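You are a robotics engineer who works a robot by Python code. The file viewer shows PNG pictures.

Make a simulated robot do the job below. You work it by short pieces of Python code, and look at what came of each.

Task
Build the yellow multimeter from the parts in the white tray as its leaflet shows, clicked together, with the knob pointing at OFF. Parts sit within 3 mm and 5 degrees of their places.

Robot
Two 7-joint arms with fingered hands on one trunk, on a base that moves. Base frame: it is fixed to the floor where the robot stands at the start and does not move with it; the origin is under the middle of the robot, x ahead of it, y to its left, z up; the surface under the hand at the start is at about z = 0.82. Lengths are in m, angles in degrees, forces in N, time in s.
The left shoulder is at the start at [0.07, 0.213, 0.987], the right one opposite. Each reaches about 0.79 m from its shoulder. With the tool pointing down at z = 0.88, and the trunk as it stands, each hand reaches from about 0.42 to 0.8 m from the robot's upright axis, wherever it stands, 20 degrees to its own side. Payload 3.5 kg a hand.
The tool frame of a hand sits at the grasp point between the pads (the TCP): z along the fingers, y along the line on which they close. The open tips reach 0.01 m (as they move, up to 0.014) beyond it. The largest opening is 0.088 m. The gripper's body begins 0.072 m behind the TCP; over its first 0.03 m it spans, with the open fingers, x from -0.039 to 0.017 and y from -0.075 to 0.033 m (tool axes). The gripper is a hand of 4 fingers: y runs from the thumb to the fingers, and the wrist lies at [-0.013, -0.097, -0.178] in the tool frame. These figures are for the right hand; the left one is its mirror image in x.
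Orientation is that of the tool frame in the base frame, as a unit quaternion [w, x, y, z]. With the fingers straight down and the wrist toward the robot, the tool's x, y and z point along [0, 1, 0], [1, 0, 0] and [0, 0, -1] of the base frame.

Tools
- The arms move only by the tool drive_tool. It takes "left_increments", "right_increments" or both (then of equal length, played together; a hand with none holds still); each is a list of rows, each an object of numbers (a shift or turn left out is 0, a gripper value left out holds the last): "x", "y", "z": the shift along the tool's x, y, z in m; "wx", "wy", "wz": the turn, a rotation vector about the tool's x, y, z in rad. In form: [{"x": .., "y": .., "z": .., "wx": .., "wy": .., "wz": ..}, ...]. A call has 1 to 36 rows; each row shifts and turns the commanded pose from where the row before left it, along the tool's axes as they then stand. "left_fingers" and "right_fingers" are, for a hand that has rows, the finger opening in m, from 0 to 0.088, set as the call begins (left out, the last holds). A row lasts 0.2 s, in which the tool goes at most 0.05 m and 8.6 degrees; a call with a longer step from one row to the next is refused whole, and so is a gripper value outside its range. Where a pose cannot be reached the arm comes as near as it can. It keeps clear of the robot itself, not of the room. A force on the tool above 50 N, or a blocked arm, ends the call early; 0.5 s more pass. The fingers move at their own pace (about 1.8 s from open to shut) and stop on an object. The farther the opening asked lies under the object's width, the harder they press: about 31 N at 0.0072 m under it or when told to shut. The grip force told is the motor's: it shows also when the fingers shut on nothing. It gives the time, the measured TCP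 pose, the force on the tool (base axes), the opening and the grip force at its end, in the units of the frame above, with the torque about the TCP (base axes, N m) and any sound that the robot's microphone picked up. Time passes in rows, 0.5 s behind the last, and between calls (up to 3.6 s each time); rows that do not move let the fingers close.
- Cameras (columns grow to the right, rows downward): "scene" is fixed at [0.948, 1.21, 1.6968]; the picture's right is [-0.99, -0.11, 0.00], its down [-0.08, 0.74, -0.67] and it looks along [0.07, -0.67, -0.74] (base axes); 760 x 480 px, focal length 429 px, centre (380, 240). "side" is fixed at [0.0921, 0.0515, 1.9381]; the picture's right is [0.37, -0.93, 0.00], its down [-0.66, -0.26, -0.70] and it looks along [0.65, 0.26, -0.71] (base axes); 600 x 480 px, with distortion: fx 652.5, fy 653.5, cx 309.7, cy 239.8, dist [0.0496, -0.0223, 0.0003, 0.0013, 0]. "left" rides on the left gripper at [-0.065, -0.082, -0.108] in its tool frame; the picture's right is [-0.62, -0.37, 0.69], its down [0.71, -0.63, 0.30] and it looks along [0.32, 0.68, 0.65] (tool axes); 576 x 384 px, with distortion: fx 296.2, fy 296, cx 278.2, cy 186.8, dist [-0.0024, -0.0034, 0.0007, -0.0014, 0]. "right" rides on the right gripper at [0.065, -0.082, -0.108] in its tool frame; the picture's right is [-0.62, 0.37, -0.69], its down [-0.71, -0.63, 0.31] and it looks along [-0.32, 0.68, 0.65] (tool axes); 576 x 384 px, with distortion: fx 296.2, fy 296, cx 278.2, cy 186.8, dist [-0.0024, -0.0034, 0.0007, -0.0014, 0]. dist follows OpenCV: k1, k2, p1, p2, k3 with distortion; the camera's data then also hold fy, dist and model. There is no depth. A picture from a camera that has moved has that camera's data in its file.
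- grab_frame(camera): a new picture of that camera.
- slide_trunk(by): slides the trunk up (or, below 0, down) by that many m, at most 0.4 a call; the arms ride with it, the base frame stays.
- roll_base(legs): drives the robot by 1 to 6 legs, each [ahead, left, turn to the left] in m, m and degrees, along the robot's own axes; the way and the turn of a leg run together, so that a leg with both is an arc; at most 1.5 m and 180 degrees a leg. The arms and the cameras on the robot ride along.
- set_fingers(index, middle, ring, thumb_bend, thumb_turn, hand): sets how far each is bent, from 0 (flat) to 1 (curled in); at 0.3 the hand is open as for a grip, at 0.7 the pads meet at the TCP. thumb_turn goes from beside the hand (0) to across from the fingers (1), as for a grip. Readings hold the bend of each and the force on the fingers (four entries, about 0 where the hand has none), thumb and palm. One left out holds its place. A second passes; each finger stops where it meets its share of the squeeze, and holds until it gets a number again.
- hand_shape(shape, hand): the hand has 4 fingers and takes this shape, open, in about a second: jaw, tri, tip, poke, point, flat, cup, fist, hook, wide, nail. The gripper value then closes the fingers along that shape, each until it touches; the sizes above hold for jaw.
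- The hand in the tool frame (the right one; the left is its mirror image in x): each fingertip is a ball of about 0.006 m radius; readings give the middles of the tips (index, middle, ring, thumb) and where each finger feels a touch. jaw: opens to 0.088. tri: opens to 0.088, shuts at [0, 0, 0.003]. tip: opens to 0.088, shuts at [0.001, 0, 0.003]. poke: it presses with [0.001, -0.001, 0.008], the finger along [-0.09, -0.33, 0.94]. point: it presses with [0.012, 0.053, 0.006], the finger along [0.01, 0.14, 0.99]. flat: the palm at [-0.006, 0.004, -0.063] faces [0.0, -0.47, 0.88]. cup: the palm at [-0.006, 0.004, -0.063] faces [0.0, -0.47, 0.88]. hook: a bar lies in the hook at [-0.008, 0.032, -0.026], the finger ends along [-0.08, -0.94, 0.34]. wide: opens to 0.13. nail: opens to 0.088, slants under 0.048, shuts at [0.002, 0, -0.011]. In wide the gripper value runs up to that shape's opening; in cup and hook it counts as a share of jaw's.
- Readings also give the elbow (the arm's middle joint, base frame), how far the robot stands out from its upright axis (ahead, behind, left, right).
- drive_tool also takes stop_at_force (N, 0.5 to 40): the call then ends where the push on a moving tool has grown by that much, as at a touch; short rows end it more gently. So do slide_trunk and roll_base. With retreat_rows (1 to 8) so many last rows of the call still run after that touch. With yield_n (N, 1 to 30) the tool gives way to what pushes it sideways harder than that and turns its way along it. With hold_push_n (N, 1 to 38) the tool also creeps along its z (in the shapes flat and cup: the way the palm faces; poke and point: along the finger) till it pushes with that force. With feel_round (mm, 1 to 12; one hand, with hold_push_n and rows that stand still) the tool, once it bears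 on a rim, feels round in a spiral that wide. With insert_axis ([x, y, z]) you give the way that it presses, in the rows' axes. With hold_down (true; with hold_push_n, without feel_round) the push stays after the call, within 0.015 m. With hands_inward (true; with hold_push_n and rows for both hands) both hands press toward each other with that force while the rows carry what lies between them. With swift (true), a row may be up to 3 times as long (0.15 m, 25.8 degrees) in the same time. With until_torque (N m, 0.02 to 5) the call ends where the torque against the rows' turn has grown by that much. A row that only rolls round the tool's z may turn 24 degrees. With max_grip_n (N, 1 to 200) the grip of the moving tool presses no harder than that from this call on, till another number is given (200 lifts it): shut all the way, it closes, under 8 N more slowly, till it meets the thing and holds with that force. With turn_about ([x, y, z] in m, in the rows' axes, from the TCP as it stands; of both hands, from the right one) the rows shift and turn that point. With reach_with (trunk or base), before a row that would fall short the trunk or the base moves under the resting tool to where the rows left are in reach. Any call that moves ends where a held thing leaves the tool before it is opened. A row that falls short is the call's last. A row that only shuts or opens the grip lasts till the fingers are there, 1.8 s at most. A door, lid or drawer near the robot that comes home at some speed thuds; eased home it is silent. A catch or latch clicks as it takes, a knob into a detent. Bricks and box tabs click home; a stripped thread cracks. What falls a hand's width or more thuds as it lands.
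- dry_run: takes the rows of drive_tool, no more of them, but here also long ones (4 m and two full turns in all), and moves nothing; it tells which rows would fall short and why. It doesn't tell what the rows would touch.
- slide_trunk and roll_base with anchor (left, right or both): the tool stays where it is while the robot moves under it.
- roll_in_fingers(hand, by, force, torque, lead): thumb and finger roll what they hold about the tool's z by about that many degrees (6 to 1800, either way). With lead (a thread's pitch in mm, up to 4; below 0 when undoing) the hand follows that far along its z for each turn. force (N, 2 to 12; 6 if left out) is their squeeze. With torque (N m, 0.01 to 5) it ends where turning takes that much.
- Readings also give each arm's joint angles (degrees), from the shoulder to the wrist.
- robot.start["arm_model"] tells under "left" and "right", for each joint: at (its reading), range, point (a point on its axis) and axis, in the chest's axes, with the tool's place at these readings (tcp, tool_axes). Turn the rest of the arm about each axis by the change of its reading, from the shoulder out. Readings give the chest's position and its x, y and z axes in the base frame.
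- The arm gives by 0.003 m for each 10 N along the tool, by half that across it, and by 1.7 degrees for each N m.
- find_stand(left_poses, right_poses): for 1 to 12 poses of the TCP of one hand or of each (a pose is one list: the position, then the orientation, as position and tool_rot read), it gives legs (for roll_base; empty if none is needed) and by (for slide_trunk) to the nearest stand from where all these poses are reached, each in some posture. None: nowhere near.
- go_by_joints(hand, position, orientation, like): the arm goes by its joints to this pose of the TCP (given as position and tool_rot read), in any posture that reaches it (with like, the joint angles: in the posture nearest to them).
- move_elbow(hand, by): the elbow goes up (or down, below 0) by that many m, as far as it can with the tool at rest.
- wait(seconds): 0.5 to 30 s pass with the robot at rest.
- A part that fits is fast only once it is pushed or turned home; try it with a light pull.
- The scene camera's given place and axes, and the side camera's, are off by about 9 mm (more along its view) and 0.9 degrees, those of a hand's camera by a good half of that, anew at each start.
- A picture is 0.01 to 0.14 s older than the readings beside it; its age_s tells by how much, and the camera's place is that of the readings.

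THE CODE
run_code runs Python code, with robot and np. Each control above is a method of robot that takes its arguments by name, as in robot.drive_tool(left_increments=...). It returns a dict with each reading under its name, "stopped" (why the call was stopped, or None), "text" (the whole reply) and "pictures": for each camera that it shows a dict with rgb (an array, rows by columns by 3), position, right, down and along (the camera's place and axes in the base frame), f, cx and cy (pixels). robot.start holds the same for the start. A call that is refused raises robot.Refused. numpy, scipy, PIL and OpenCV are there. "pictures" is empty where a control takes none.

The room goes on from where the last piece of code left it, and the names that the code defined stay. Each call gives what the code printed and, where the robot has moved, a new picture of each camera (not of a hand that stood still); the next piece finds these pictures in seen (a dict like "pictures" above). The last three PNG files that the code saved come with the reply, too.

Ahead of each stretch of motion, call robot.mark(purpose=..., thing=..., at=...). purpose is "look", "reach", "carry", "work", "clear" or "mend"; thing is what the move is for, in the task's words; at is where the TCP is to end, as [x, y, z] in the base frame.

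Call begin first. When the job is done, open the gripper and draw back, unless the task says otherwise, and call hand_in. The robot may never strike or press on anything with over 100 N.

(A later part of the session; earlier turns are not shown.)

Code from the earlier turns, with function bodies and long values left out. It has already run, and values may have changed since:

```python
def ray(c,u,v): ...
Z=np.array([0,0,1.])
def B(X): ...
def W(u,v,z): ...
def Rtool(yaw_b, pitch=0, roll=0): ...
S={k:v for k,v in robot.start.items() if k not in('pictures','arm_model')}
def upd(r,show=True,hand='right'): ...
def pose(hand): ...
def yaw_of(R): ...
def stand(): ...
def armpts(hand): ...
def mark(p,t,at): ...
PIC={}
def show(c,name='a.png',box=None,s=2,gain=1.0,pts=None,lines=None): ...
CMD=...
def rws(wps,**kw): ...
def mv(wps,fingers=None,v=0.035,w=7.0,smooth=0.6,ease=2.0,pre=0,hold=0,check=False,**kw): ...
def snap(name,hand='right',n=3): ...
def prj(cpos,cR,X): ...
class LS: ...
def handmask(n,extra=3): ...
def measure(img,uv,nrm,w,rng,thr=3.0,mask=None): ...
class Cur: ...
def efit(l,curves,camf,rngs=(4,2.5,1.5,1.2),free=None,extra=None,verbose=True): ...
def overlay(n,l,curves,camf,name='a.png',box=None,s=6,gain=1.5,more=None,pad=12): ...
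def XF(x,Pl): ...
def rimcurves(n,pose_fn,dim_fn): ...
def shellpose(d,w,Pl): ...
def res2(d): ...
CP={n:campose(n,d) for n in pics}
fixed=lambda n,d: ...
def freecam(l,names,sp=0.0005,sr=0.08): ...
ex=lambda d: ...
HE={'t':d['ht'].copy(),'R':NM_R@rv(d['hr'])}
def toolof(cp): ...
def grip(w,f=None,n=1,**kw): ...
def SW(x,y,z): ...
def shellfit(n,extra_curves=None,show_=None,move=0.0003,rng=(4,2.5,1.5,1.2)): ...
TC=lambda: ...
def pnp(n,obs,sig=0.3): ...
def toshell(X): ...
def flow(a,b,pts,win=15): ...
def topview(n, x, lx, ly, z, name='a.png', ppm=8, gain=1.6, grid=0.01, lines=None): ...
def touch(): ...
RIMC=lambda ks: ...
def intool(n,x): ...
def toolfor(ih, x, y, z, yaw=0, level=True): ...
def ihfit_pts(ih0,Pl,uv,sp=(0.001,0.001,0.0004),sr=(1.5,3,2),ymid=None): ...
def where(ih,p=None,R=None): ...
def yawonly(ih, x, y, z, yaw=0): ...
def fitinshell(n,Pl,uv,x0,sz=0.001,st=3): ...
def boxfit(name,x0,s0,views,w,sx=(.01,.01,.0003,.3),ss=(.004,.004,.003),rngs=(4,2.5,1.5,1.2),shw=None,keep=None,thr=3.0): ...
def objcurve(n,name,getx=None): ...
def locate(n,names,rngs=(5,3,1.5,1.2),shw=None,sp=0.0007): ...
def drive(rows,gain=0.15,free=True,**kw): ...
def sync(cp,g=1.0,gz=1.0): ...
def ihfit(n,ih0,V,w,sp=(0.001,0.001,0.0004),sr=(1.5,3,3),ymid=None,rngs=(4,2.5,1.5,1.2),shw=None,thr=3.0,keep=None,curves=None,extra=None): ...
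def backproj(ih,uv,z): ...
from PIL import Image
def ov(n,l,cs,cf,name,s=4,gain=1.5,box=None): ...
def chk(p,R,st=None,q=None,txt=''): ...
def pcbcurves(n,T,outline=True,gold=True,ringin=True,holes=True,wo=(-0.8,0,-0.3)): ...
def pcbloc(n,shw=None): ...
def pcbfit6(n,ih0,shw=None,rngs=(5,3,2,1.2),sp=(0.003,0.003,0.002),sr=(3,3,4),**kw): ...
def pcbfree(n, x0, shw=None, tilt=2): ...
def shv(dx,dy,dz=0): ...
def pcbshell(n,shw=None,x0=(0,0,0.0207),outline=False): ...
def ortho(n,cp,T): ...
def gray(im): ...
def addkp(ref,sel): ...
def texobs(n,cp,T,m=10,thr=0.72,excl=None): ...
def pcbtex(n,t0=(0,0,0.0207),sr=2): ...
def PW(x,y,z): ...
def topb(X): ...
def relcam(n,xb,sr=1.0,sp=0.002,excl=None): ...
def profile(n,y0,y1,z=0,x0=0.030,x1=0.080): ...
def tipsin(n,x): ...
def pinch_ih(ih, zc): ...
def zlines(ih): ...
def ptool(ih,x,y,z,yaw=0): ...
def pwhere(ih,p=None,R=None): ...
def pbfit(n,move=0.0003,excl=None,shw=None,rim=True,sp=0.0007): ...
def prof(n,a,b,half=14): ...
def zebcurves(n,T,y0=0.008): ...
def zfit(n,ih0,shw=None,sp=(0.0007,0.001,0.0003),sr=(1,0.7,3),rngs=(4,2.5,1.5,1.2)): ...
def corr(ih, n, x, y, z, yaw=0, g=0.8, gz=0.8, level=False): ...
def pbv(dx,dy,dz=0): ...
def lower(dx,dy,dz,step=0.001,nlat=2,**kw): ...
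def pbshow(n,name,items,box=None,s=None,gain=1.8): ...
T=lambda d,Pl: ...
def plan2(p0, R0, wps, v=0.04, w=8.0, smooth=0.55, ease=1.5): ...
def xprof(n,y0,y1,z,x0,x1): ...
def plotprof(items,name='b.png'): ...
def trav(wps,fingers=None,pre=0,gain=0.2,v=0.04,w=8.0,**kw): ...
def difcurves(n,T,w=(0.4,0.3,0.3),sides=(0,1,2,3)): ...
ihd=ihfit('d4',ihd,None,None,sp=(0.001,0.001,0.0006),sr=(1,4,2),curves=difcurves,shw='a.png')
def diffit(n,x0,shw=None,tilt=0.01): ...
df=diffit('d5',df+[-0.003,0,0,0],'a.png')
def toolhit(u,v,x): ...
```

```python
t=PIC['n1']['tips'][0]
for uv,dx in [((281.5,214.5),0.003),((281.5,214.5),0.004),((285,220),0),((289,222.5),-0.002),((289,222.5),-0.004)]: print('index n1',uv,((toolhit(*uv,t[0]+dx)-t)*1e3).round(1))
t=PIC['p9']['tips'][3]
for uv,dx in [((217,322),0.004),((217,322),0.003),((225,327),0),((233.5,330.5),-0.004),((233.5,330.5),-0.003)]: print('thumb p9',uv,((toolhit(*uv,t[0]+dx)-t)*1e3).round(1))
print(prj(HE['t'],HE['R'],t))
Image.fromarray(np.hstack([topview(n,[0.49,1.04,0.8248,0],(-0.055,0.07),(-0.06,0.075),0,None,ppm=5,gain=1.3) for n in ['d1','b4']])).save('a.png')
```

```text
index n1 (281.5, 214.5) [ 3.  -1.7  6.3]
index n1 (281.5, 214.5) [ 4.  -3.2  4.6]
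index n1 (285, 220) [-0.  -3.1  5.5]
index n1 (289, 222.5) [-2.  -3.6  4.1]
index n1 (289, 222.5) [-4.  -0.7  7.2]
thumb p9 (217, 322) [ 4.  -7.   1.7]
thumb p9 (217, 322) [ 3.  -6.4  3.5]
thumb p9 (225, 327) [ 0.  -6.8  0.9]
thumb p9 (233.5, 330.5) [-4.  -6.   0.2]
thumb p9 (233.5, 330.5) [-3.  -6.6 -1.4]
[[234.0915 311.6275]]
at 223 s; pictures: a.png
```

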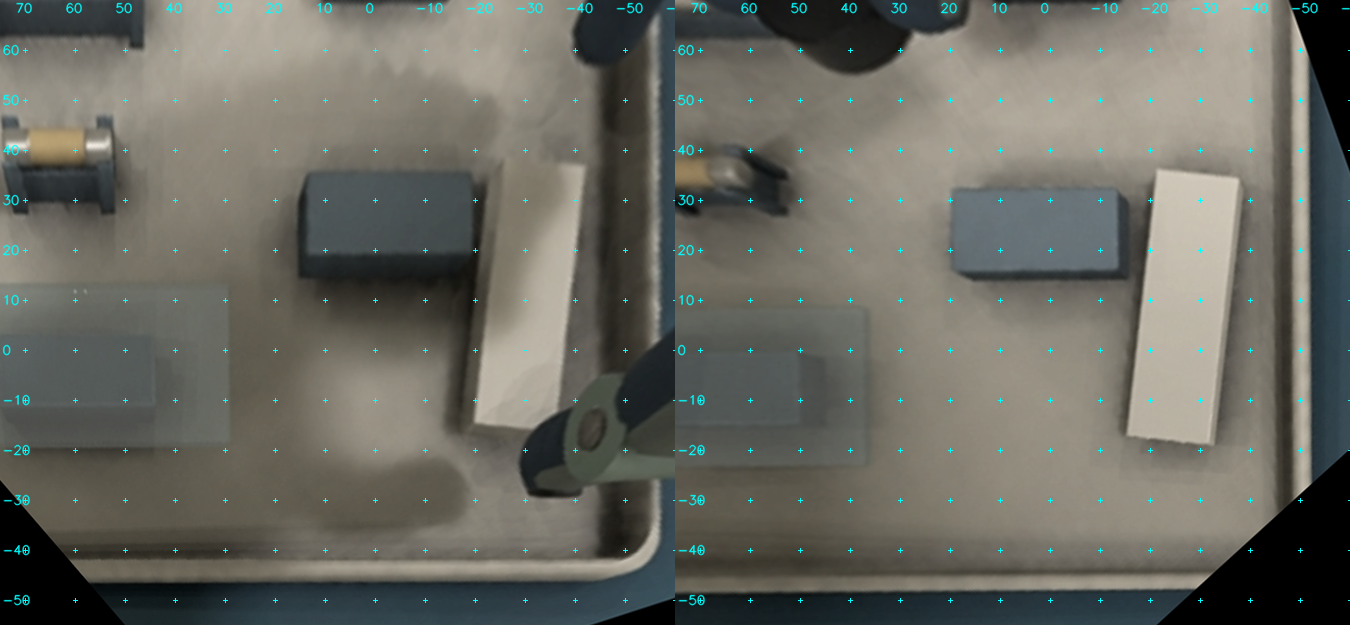

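```python
zf=0.8335
near=[(W(0.4989,1.0108,zf),Rtool(-5.3,-0.7)),(W(0.4905,1.0145,zf),Rtool(-18,-0.7)),(W(0.483,1.025,zf),Rtool(-42,-0.7)),(W(0.480,1.0315,zf),Rtool(-62,-0.7))]
rows=plan2(CMD['p'],CMD['R'],near,v=0.006,w=6)[0]; print(len(rows),robot.dry_run(right_increments=rows)['text'][:500])
q=np.array(S['right_joint angles'])
for p,R in near+[(W(0.48,1.0315,0.845),Rtool(-62)),(W(0.48,1.0315,0.845),Rtool(-20)),(W(0.48,1.0315,0.845),Rtool(0)),(W(0.48,1.0315,0.825),Rtool(28))]: q=chk(p,R,q=q)
st=list(stand()); st[3]+=0.05
for p,R in near+[(W(0.48,1.0315,0.85),Rtool(-20))]: q=chk(p,R,st=st,q=q,txt='trunk+5')
```

```text
14 every row is in reach
right fingertips at the last pose, as now bent (base frame): [[0.94, 0.61, 0.838], [0.935, 0.642, 0.874], [0.921, 0.646, 0.881], [0.943, 0.669, 0.839]]
 [ 87.  89.  45. 137.   8.  55. -72.] err 0.0mm 0.0deg elbow [0.292 0.793 1.182] wrist [0.399 1.007 1.01 ]
 [ 97.  74.  38. 139.  39.  67. -22.] err 0.0mm 0.0deg elbow [0.365 0.819 1.193] wrist [0.392 1.033 1.01 ]
 [ 44.  71.  75. 139. -45.  97. -88.] err 0.0mm 0.0deg elbow [0.346 0.827 1.109] wrist [0.401 1.082 1.01 ]
 [ 31.  63.  95. 135. -40. 115. -76.] err 0.1mm 0.0deg elbow [0.348 0.847 1.069] wrist [0.422 1.113 1.01 ]
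 [  1.  57. 135. 137. -19. 115. -76.] err 0.8mm 0.4deg elbow [0.287 0.85  1.028] wrist [0.422 1.11  1.022]
 [  18.   74.   96.  143.  -62.   80. -127.] err 0.1mm 0.1deg elbow [0.304 0.814 1.103] wrist [0.384 1.053 1.023]
 [ 86.  91.  45. 142.   9.  56. -77.] err 0.0mm 0.0deg elbow [0.285 0.792 1.183] wrist [0.383 1.019 1.023]
 [  82.   95.   49.  133.    8.   28. -104.] err 0.0mm 0.0deg elbow [0.264 0.788 1.186] wrist [0.4   0.975 1.003]
trunk+5 [101.  51.  -4. 128. -33.  57. -63.] err 0.0mm 0.0deg elbow [0.444 0.88  1.263] wrist [0.399 1.007 1.01 ]
trunk+5 [ 83.  72.  32. 131. -10.  68. -61.] err 0.0mm 0.0deg elbow [0.369 0.824 1.216] wrist [0.392 1.033 1.01 ]
trunk+5 [ 34.  66.  81. 130. -43.  91. -85.] err 0.0mm 0.0deg elbow [0.341 0.836 1.132] wrist [0.401 1.082 1.01 ]
trunk+5 [ 29.  59.  91. 126. -43. 108. -75.] err 0.0mm 0.0deg elbow [0.347 0.858 1.1  ] wrist [0.422 1.113 1.01 ]
trunk+5 [ 72.  71.  58. 135.  40.  73. -21.] err 0.0mm 0.0deg elbow [0.376 0.831 1.202] wrist [0.385 1.053 1.028]
at 223 s; pictures: scene, side
```

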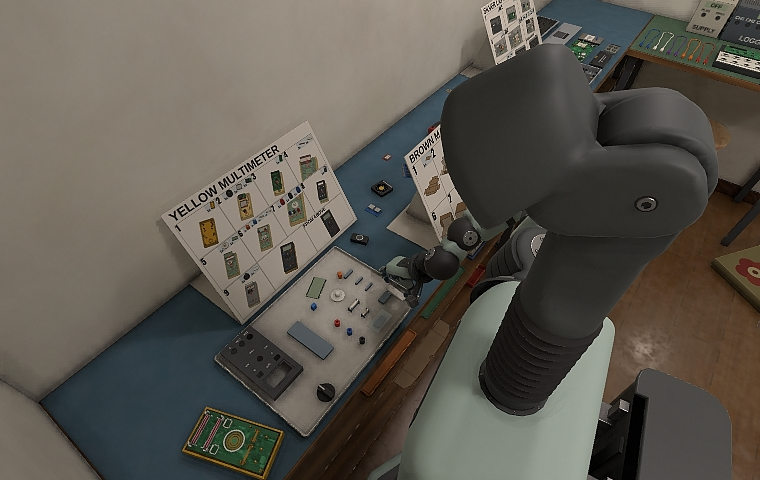

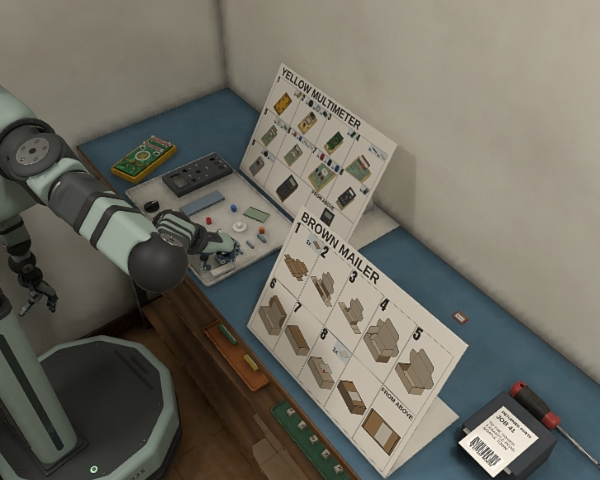

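```python
qs=np.array([90,-17,62,75,58,39,-6.]); qt=np.array([107,70,30,125,20,45,-50.])
for dz in (0,0.05):
    st=list(stand()); st[3]+=dz; print('dz',dz)
    for nm,p,R,q in [('dif pl',PW(0.054,0,0.003),Rtool(20.7),qs),('jack pl',PW(-0.058,0.021,0.012),Rtool(20.7),qs),('jack pl hi',PW(-0.058,0.021,0.04),Rtool(20.7),qs),('black',W(0.48,1.165,0.86),Rtool(20),qt),('window',W(0.48,1.10,0.86),Rtool(0),qt),('lcd',W(0.6625,1.116,0.826),Rtool(23),qt),('knob',W(0.48,1.29,0.87),Rtool(90),qt)]:
        chk(p,R,st=st,q=q,txt=nm)
```

```text
dz 0
dif pl [ 67.  -9.  95.  68.  61.  55. -45.] err 0.0mm 0.0deg elbow [0.48  1.194 1.096] wrist [0.507 1.448 1.024]
jack pl [ 92. -22.  65.  93.  73.  35.  14.] err 0.0mm 0.0deg elbow [0.47  1.252 1.201] wrist [0.395 1.428 1.033]
jack pl hi [100. -23.  65.  96.  72.  29.  19.] err 0.0mm 0.0deg elbow [0.465 1.256 1.237] wrist [0.395 1.428 1.061]
black [103.  43.  36. 144.  31.  62. -31.] err 0.0mm 0.0deg elbow [0.479 0.927 1.233] wrist [0.393 1.12  1.038]
window [113.  23.  13. 144.  30.  65.   9.] err 8.8mm 0.7deg elbow [0.504 1.014 1.287] wrist [0.391 1.087 1.033]
lcd [ 96.  52.  46. 105.  18.  25. -65.] err 0.0mm 0.0deg elbow [0.456 0.893 1.205] wrist [0.578 1.067 1.004]
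knob [ 99.  37.  51. 124.  20.   9. -97.] err 0.0mm 0.0deg elbow [0.498 0.962 1.226] wrist [0.493 1.193 1.048]
dz 0.05
dif pl [ 58.  -7.  97.  64.  44.  59. -65.] err 0.0mm 0.0deg elbow [0.461 1.183 1.103] wrist [0.507 1.448 1.024]
jack pl [ 73. -16.  72.  84.  74.  52.  -2.] err 0.0mm 0.0deg elbow [0.471 1.225 1.165] wrist [0.395 1.428 1.033]
jack pl hi [ 85. -20.  66.  89.  73.  41.   9.] err 0.0mm 0.0deg elbow [0.472 1.245 1.219] wrist [0.395 1.428 1.061]
black [ 94.  41.  23. 136.  -9.  64. -64.] err 0.0mm 0.0deg elbow [0.483 0.931 1.246] wrist [0.393 1.12  1.038]
window [ 90.  57.  27. 138.  -5.  71. -59.] err 0.0mm 0.0deg elbow [0.432 0.868 1.23 ] wrist [0.383 1.087 1.038]
lcd [ 93.  43.  35.  98.   5.  24. -62.] err 0.0mm 0.0deg elbow [0.479 0.925 1.243] wrist [0.578 1.067 1.004]
knob [ 99.  27.  36. 118.   3.  10. -99.] err 0.0mm 0.0deg elbow [0.513 1.004 1.274] wrist [0.493 1.193 1.048]
at 223 s; pictures: none, as the robot has not moved
```

```python
mark('mend','diffuser',W(df[0],df[1],0.8335))
upd(robot.slide_trunk(by=0.05,anchor='right')); CMD['p'],CMD['R']=pose('right')
upd(robot.hand_shape(shape='tip',hand='right')); print(S['right_joint angles'],S['chest position'])
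snap('d6'); locate('d6',['risW','risN']); df=diffit('d6',df); sync(CP['d6'],0.6,0.5)
```

```text
t 224.4 stop None | right B [0.4982 1.0121 0.8434] yaw -6.4 F [0.1, -0.1, -0.6] w 0.0546 gf 0.1
t 225.3 stop None | right B [0.4984 1.0123 0.8437] yaw -6.4 F [0.0, 0.1, 0.2] w 0.0829 gf 0.1
[91.9, 77.2, 22.3, 131.5, -18.3, 56.6, -79.8] [0.7712, 1.0327, 1.2532]
  fit d6 n 84 med|e| 0.35 rms 0.33
   located d6 [ 0.37 -1.01 -0.93] sd [0.15 0.18 0.3 ]
  fit d6 n 49 med|e| 0.27 rms 0.13
   dif [0.4992 1.011  0.8247 1.4755] yaw 84.5
   sync mm [ 0.97 -0.46 -0.44] deg [ 0.03 -0.15 -0.04]
at 225 s; pictures: scene, right, left, side
```

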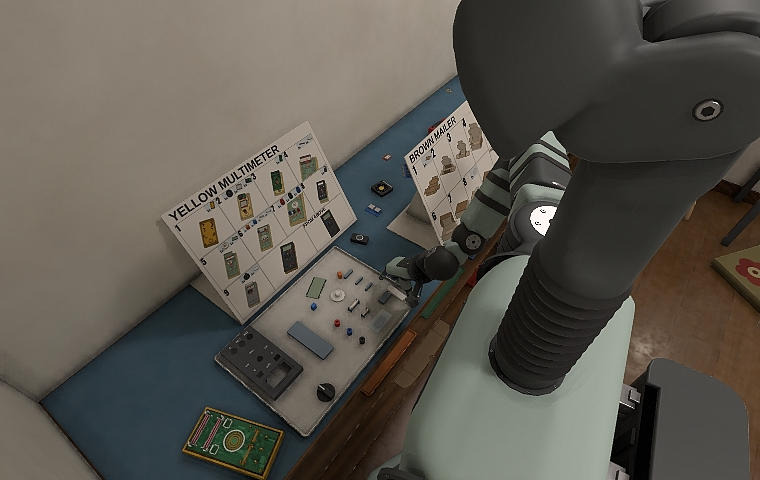

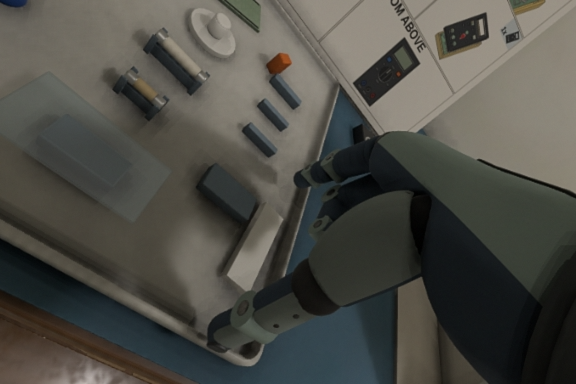

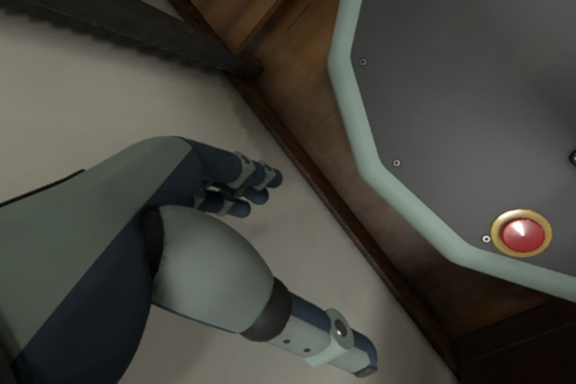

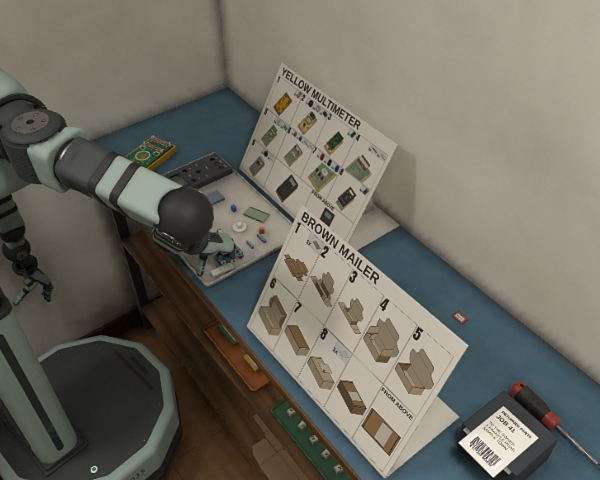

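```python
yd=np.degrees(df[3])-90; R=Rtool(yd,-0.7); p1=W(df[0]+0.0008,df[1],0.8248+0.0125)
rows=[{}]*2+rws([(p1,R)],v=0.003,ease=1); dd=R.T@(-Z)*0.001; rows+=[dict(x=float(dd[0]),y=float(dd[1]),z=float(dd[2]))]*7
drive(rows,free=False,stop_at_force=2.0,right_fingers=0.061)
grip(0.046,2.5,n=3,hold_push_n=2.0); print(touch())
snap('d7'); locate('d7',['risW','risN']); df=diffit('d7',df); tipsin('d7',df);
```

```text
t 229.1 stop stopped in row 13 (right hand): the force on the tool changed by as much as was asked; the commanded pose now lies on the row's line, as far along as the tool got | right B [0.4998 1.0114 0.8355] yaw -5.5 F [0.1, -0.1, -0.1] w 0.0637 gf 0.0
    right joints allow a turn about the tool's z of: [10.0, -200.0] | stopped in row 13 (right hand): the force on the tool changed by as much as was asked; the commanded pose now lies on the row's line, as far along as the tool got
   cmd [0.5    1.011  0.8355] meas-cmd mm [-0.2  0.4  0. ] deg [ 0.21  0.06 -0.05] chest z 1.2531
t 230.8 stop None | right B [0.4991 1.0127 0.8331] yaw -5.5 F [-0.1, 0.3, 2.4] w 0.0499 gf 2.8
    right joints allow a turn about the tool's z of: [10.0, -200.0]
   cmd [0.5    1.011  0.8325] meas-cmd mm [-1.   1.7  0.6] deg [ 0.21  0.06 -0.05] chest z 1.2532
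   tips [[0.0007, 0.0278, 0.0039], [-0.0068, -0.0031, -0.0425], [-0.0211, -0.0047, -0.0491], [0.0002, -0.0332, 0.0035]] ff [2.3, 0.0, 0.0, 0.1, 3.7, 0.0]
['right_touch: [[-0.0003, 0.0239, 0.0044], -, -, [0.002, -0.0319, 0.0072]]']
  fit d7 n 89 med|e| 0.34 rms 0.34
   located d7 [ 1.24 -1.61  0.18] sd [0.16 0.18 0.28]
  fit d7 n 27 med|e| 0.15 rms 0.17
   dif [0.4979 1.0108 0.8247 1.4754] yaw 84.5
   tips in part: index [  1.3 -30.    5. ] thumb [ 0.8 31.   4.7] ['right_touch: [[-0.0003, 0.0239, 0.0044], -, -, [0.002, -0.0319, 0.0072]]']
at 231 s; pictures: scene, right, side
```

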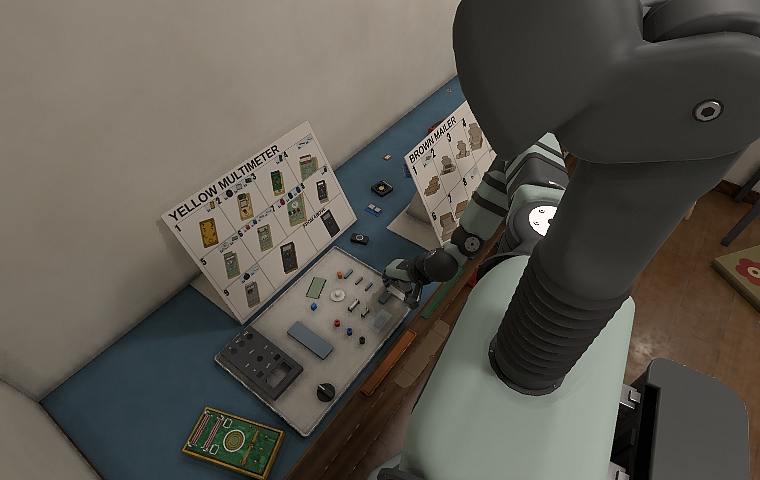

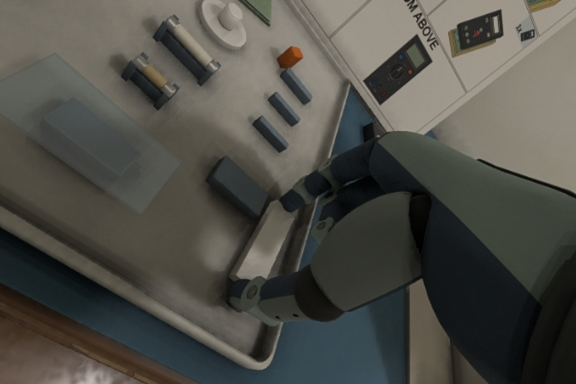

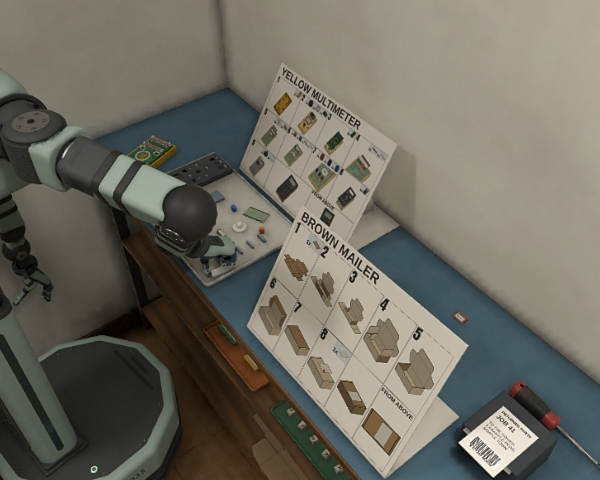

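```python
drive([{}]*5,hold_push_n=6.0,gain=0); print(S['right_fingertips'],S['right_finger forces'],touch())
snap('d8'); locate('d8',['risW','risN']); tipsin('d8',df)
ihd=ihfit('d8',intool('d8',df),None,None,sp=(0.001,0.001,0.0006),sr=(1,2,2),curves=lambda n,T:difcurves(n,T,sides=(1,2,3)),shw='a.png')
print('tips in part',((np.array(S['right_fingertips'])-ihd[0])@ihd[1]*1e3).round(1)[[0,3]])
print(flow('d7','d8',[(232,275),(275,200),(210,182),(268,190),(290,55)],11))
```

```text
t 232.1 stop None | right B [0.4991 1.0132 0.833 ] yaw -5.5 F [0.5, -0.4, 5.3] w 0.0493 gf 2.3
    right joints allow a turn about the tool's z of: [10.0, -200.0]
   cmd [0.5    1.011  0.8316] meas-cmd mm [-0.9  2.2  1.4] deg [ 0.21  0.06 -0.05] chest z 1.2532
[[0.0007, 0.0278, 0.0039], [-0.0068, -0.0031, -0.0425], [-0.0211, -0.0047, -0.0491], [0.0002, -0.0332, 0.0035]] [3.1, 0.0, 0.1, 0.1, 6.0, 0.1] ['right_touch: [[-0.0003, 0.026, 0.0065], -, -, [0.0025, -0.0336, 0.0078]]']
  fit d8 n 91 med|e| 0.32 rms 0.35
   located d8 [ 1.36 -1.67  0.11] sd [0.16 0.18 0.28]
   tips in part: index [  1.8 -30.1   4.8] thumb [ 1.3 30.9  4.6] ['right_touch: [[-0.0003, 0.026, 0.0065], -, -, [0.0025, -0.0336, 0.0078]]']
  fit d8 n 25 med|e| 0.09 rms 0.13
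   in hand [-0.96 -2.23  8.51] [-0.    1.19  0.24] sd [0.35 0.47 0.52] [0.89 0.74 0.56]
tips in part [[  1.9 -30.    4.9]
 [  1.1  31.    4.7]]
[[0.75 0.85 0.98]
 [0.38 0.66 0.96]
 [0.73 0.94 0.97]
 [0.12 0.77 0.98]
 [0.21 0.78 0.98]]
at 232 s; pictures: scene, side, a.png
```

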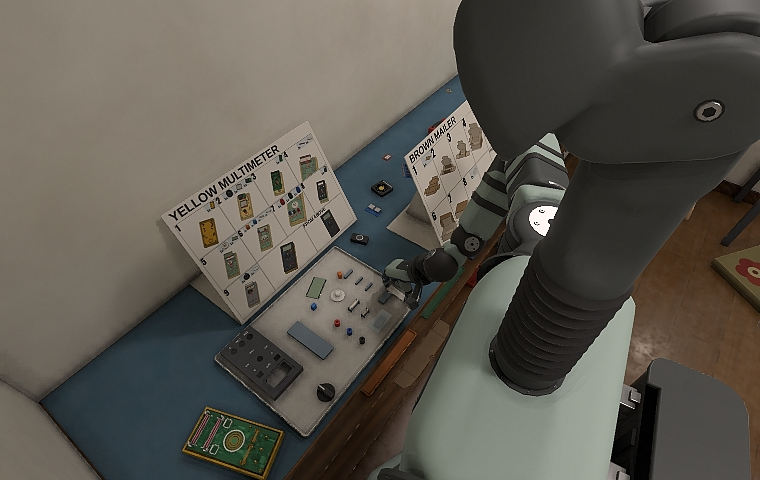

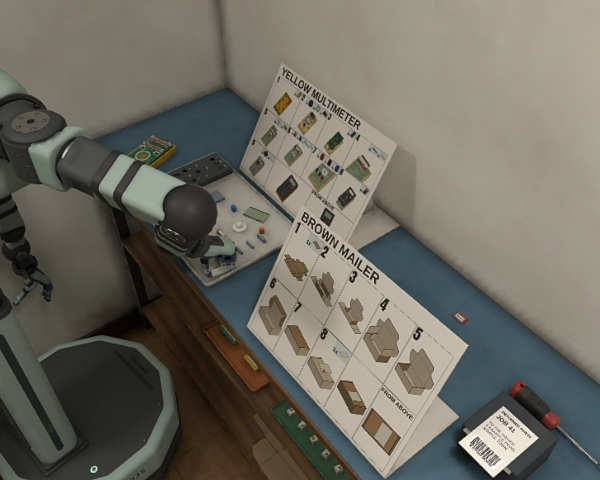

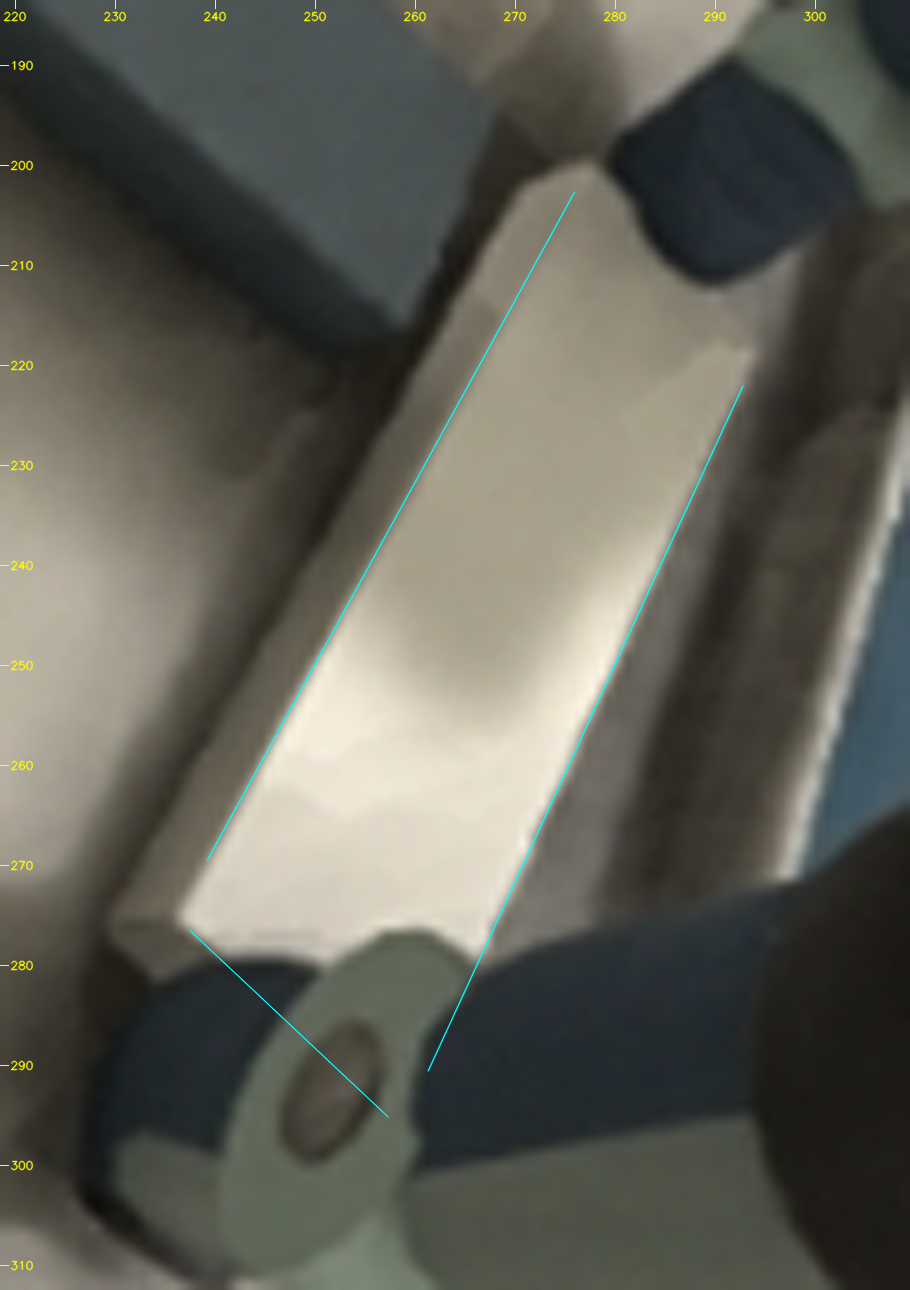

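```python
off=np.array([-0.001,-0.0022,0]); zf=CMD['p'][2]+0.0008
path=[(0.4905,1.0140,-17),(0.4835,1.0238,-40),(0.4800,1.0318,-61)]
e=toolof(CP['d8'])[0]-CMD['p']; print(B(e)*1e3); e[2]=0
wps=[(W(u,v,zf)-Rtool(a,-0.7)@off-0.5*e,Rtool(a,-0.7)) for u,v,a in path]
rows,Pn,Rn=plan2(CMD['p'],CMD['R'],wps,v=0.005,w=5.5)
for p,R in list(zip(Pn,Rn))[::2]+[(Pn[-1],Rn[-1])]:
    p=p+0.5*e; ti=B(p+R@[0,0.028,0]); tt=B(p+R@[0,-0.033,0]); c=B(p+R@off); a=np.radians(yaw_of(R)); nrm=np.array([-np.sin(a),np.cos(a)])
    print('yaw %.0f'%np.degrees(a),'index-rightwall %.1f'%((ti[1]-0.996-0.006)*1e3),'thumb-front %.1f'%((tt[0]-0.452-0.006)*1e3),'riser %.1f'%(((np.array([0.504,1.024])-c[:2])@nrm-0.008)*1e3),'thumb-window %.1f'%((np.hypot(max(0.468-tt[0],0),1.070-tt[1])-0.007)*1e3))
print(len(rows),robot.dry_run(right_increments=rows)['text'][:200])
```

```text
[0.2104 0.6149 1.5596]
yaw -5 index-rightwall 6.6 thumb-front 9.3 riser 6.0 thumb-window 48.6
yaw -12 index-rightwall 5.1 thumb-front 5.6 riser 5.4 thumb-window 43.0
yaw -23 index-rightwall 3.7 thumb-front 2.7 riser 4.9 thumb-window 34.3
yaw -33 index-rightwall 3.2 thumb-front 2.3 riser 4.7 thumb-window 25.3
yaw -44 index-rightwall 3.1 thumb-front 3.3 riser 5.7 thumb-window 16.8
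yaw -54 index-rightwall 3.3 thumb-front 5.9 riser 7.5 thumb-window 8.9
yaw -61 index-rightwall 3.9 thumb-front 7.9 riser 9.2 thumb-window 4.0
yaw -61 index-rightwall 3.9 thumb-front 7.9 riser 9.2 thumb-window 4.0
12 every row is in reach
right fingertips at the last pose, as now bent (base frame): [[0.94, 0.61, 0.829], [0.934, 0.641, 0.875], [0.921, 0.644, 0.882], [0.942, 0.671, 0.829]]
at 232 s; pictures: scene, side
```

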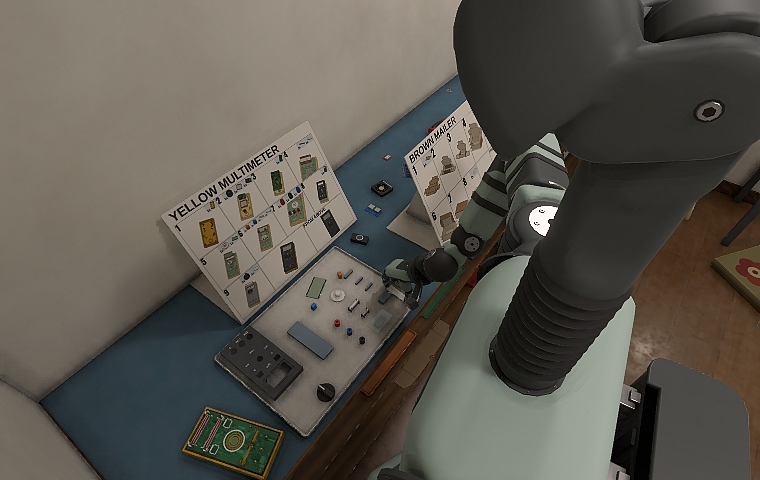

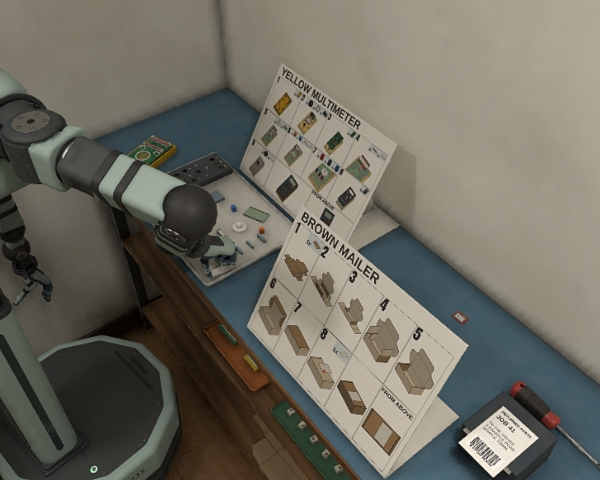

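```python
mark('mend','diffuser',wps[-1][0])
rows,Pn,Rn=plan2(CMD['p'],CMD['R'],wps,v=0.004,w=4.5)
r=drive(rows,hold_push_n=1.5,gain=0); print(S['right_fingertips'],S['right_finger forces'],touch(),S['right_joint angles'])
snap('d9'); show(PIC['d9'],'a.png',(100,100,420,384),3.4,1.6)
```

```text
t 234.1 stop None | right B [0.4878 1.0169 0.8349] yaw -26.0 F [-0.1, -0.1, 0.4] w 0.0484 gf 2.6
    right hand out of reach, approached as far as the arm can: row 6 (row 6: the arm can't take that pose from this posture; short by 0.002 m and 3.0 degrees) | right joints allow a turn about the tool's z of: [0.0, 0.0]
   cmd [0.4878 1.0169 0.8349] meas-cmd mm [0. 0. 0.] deg [0. 0. 0.] chest z 1.2531
[[0.0007, 0.0278, 0.0039], [-0.0068, -0.0031, -0.0425], [-0.0211, -0.0047, -0.0491], [0.0006, -0.0321, 0.003]] [2.0, 0.0, 0.0, 0.1, 1.8, 0.0] ['right_touch: [[0.0003, 0.0243, 0.0051], -, -, [0.0008, -0.0281, 0.0041]]'] [52.8, 75.0, 73.5, 131.7, 20.5, 75.0, -38.9]
at 234 s; pictures: scene, right, side, a.png
```

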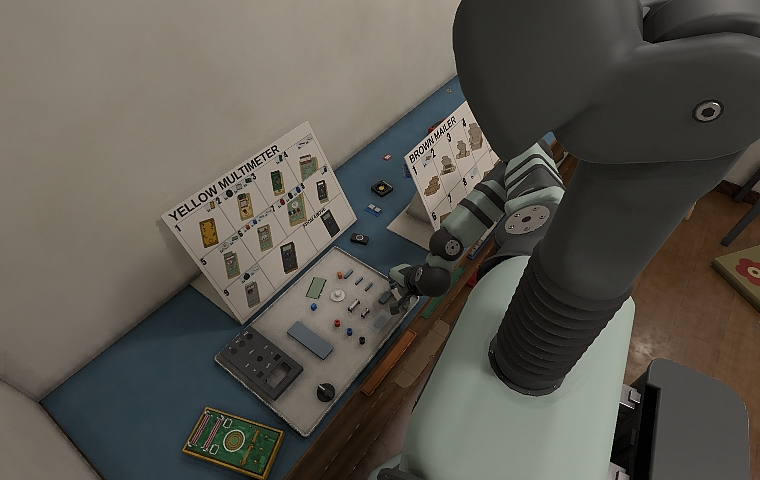

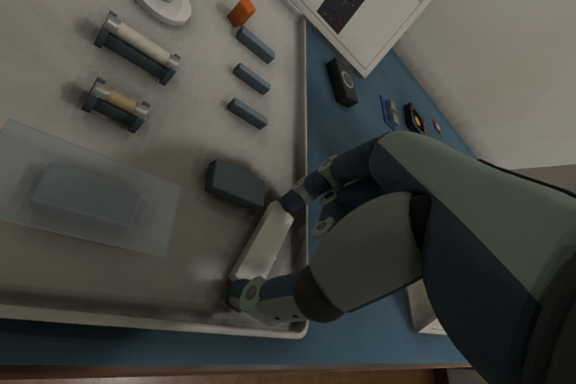

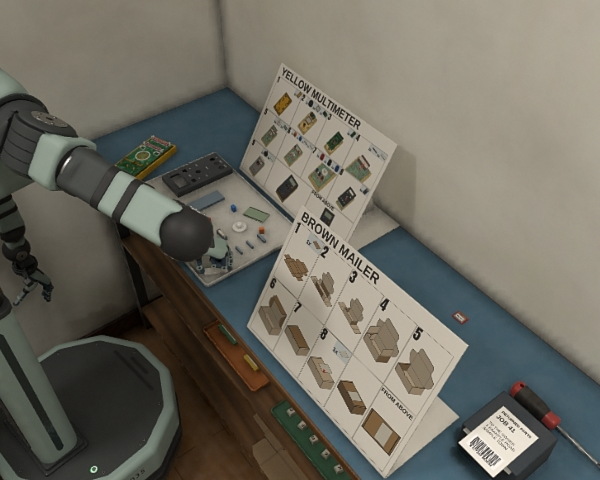

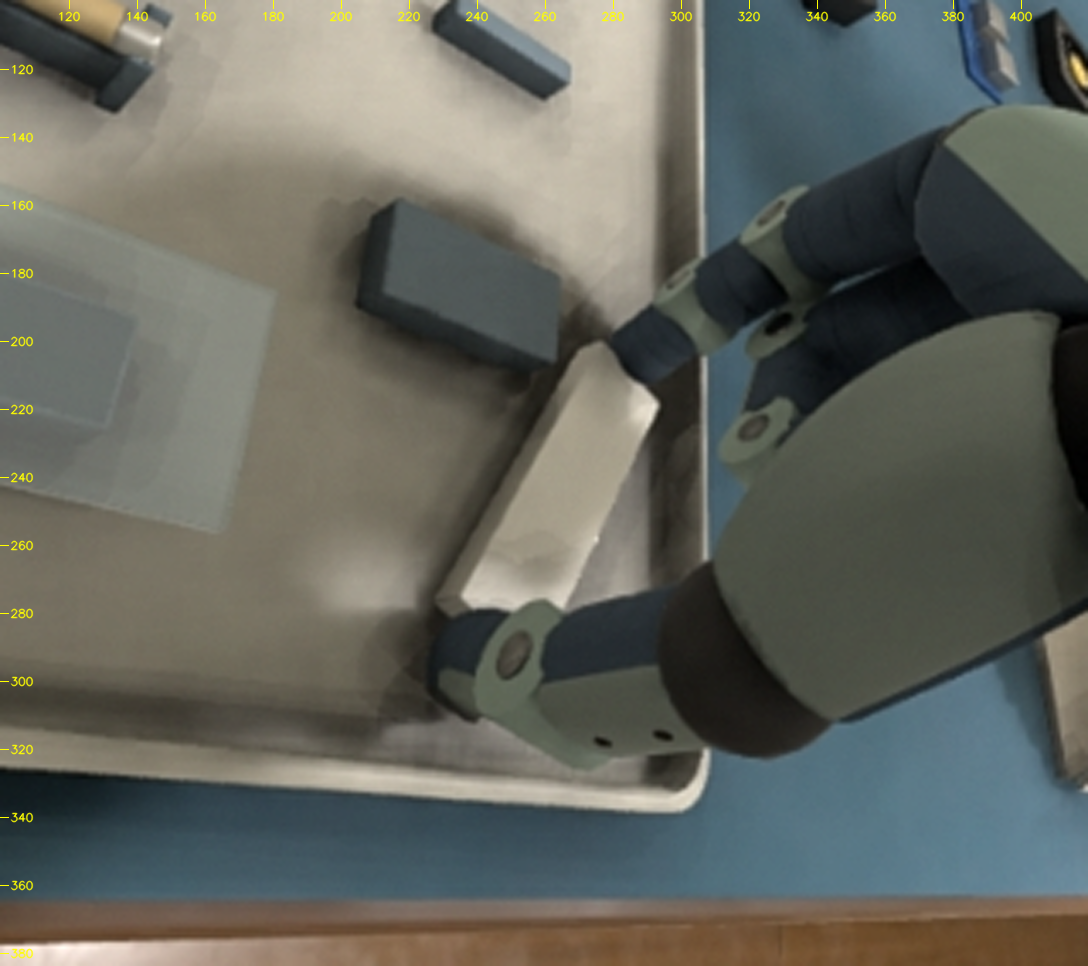

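```python
locate('d9',['risW','risN']); df=diffit('d9',[0.486,1.018,0.8248,np.radians(64)]); tipsin('d9',df); print(B(toolof(CP['d9'])[0]))
zf=0.8338
for path in ([(0.4835,1.0238,-40),(0.4800,1.0318,-61)],[(0.4835,1.0238,-40)],[(0.485,1.021,-33)]):
    wps=[(W(u,v,zf)-Rtool(a,-0.7)@off,Rtool(a,-0.7)) for u,v,a in path]
    rows,Pn,Rn=plan2(CMD['p'],CMD['R'],wps,v=0.004,w=4.5); print(len(rows),robot.dry_run(right_increments=rows)['text'][:330])
print(armpts())
```

```text
fit d9 n 73 med|e| 0.41 rms 0.44
   located d9 [-0.42 -0.22 -0.78] sd [0.08 0.2  0.26]
  fit d9 n 26 med|e| 0.10 rms 0.15
   dif [0.4869 1.0168 0.8248 1.1128] yaw 63.8
   tips in part: index [  1.7 -30.    5.7] thumb [ 1.3 29.9  5.9] ['right_touch: [[0.0003, 0.0243, 0.0051], -, -, [0.0008, -0.0281, 0.0041]]']
[0.4892 1.0165 0.8341]
10 every row is in reach
right fingertips at the last pose, as now bent (base frame): [[0.943, 0.609, 0.829], [0.937, 0.641, 0.876], [0.924, 0.644, 0.883], [0.946, 0.67, 0.829]]
5 every row is in reach
right fingertips at the last pose, as now bent (base frame): [[0.953, 0.602, 0.829], [0.936, 0.63, 0.876], [0.922, 0.628, 0.883], [0.934, 0.66, 0.829]]
4 every row is in reach
right fingertips at the last pose, as now bent (base frame): [[0.956, 0.601, 0.829], [0.936, 0.626, 0.876], [0.923, 0.622, 0.883], [0.93, 0.656, 0.829]]
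Traceback (most recent call last):
  File "code155", line 7, in <module>
    print(armpts())
          ~~~~~~^^
TypeError: armpts() missing 1 required positional argument: 'hand'
at 234 s; pictures: scene, side
```

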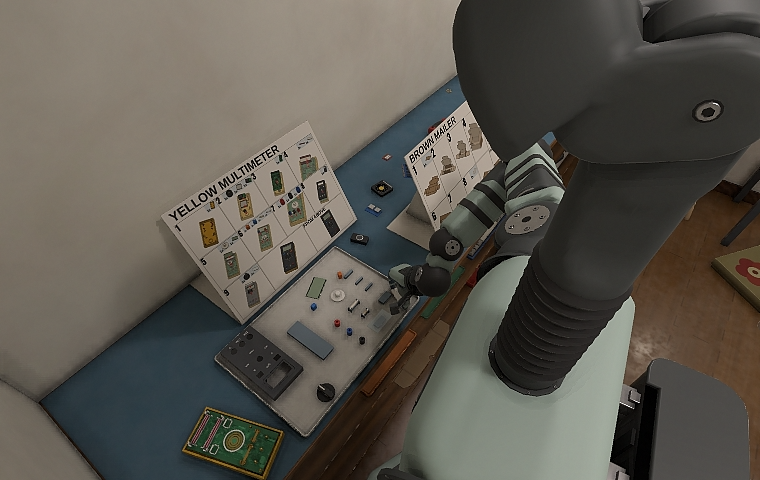

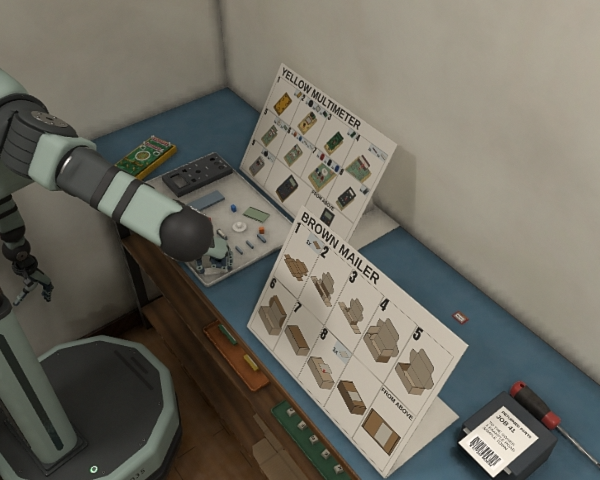

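```python
p0=CMD['p']; mv([(p0+W(0,0.0048,-0.0008)-W(0,0,0),CMD['R'])],v=0.0016,ease=0.8,gain=0,stop_at_force=4)
mark('clear','diffuser',CMD['p']+Z*0.016)
drive([{},{}]+rws([(CMD['p']+Z*0.016,CMD['R'])],v=0.006),right_fingers=0.056,gain=0.4)
snap('d10'); locate('d10',['risW','risN']); df=diffit('d10',df+[0,0.0045,0,0],'a.png'); print(S['right_joint angles'])
```

```text
t 235.5 stop stopped in row 4 (right hand): the force on the tool changed by as much as was asked; the commanded pose now lies on the row's line, as far along as the tool got | right B [0.4887 1.0204 0.8335] yaw -26.2 F [0.6, 0.3, 2.4] w 0.0484 gf 2.5
    right joints allow a turn about the tool's z of: [0.0, 0.0] | stopped in row 4 (right hand): the force on the tool changed by as much as was asked; the commanded pose now lies on the row's line, as far along as the tool got
   cmd [0.4887 1.0204 0.8329] meas-cmd mm [0.  0.  0.6] deg [-0.01  0.16 -0.22] chest z 1.2533
t 238.2 stop None | right B [0.4886 1.0206 0.8489] yaw -26.2 F [0.6, 0.1, -0.1] w 0.0573 gf 0.0
    right joints allow a turn about the tool's z of: [0.0, 0.0]
   cmd [0.4887 1.0204 0.8489] meas-cmd mm [-0.   0.2 -0. ] deg [-0.33  0.15 -0.22] chest z 1.2533
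  fit d10 n 65 med|e| 0.28 rms 0.38
   located d10 [ 0.86 -1.33 -1.73] sd [0.09 0.2  0.27]
  fit d10 n 50 med|e| 0.27 rms 0.13
   dif [0.4891 1.0196 0.8246 1.0937] yaw 62.7
[0.4, 66.4, 144.3, 133.4, 59.9, 77.7, -27.1]
at 238 s; pictures: scene, right, side, a.png
```

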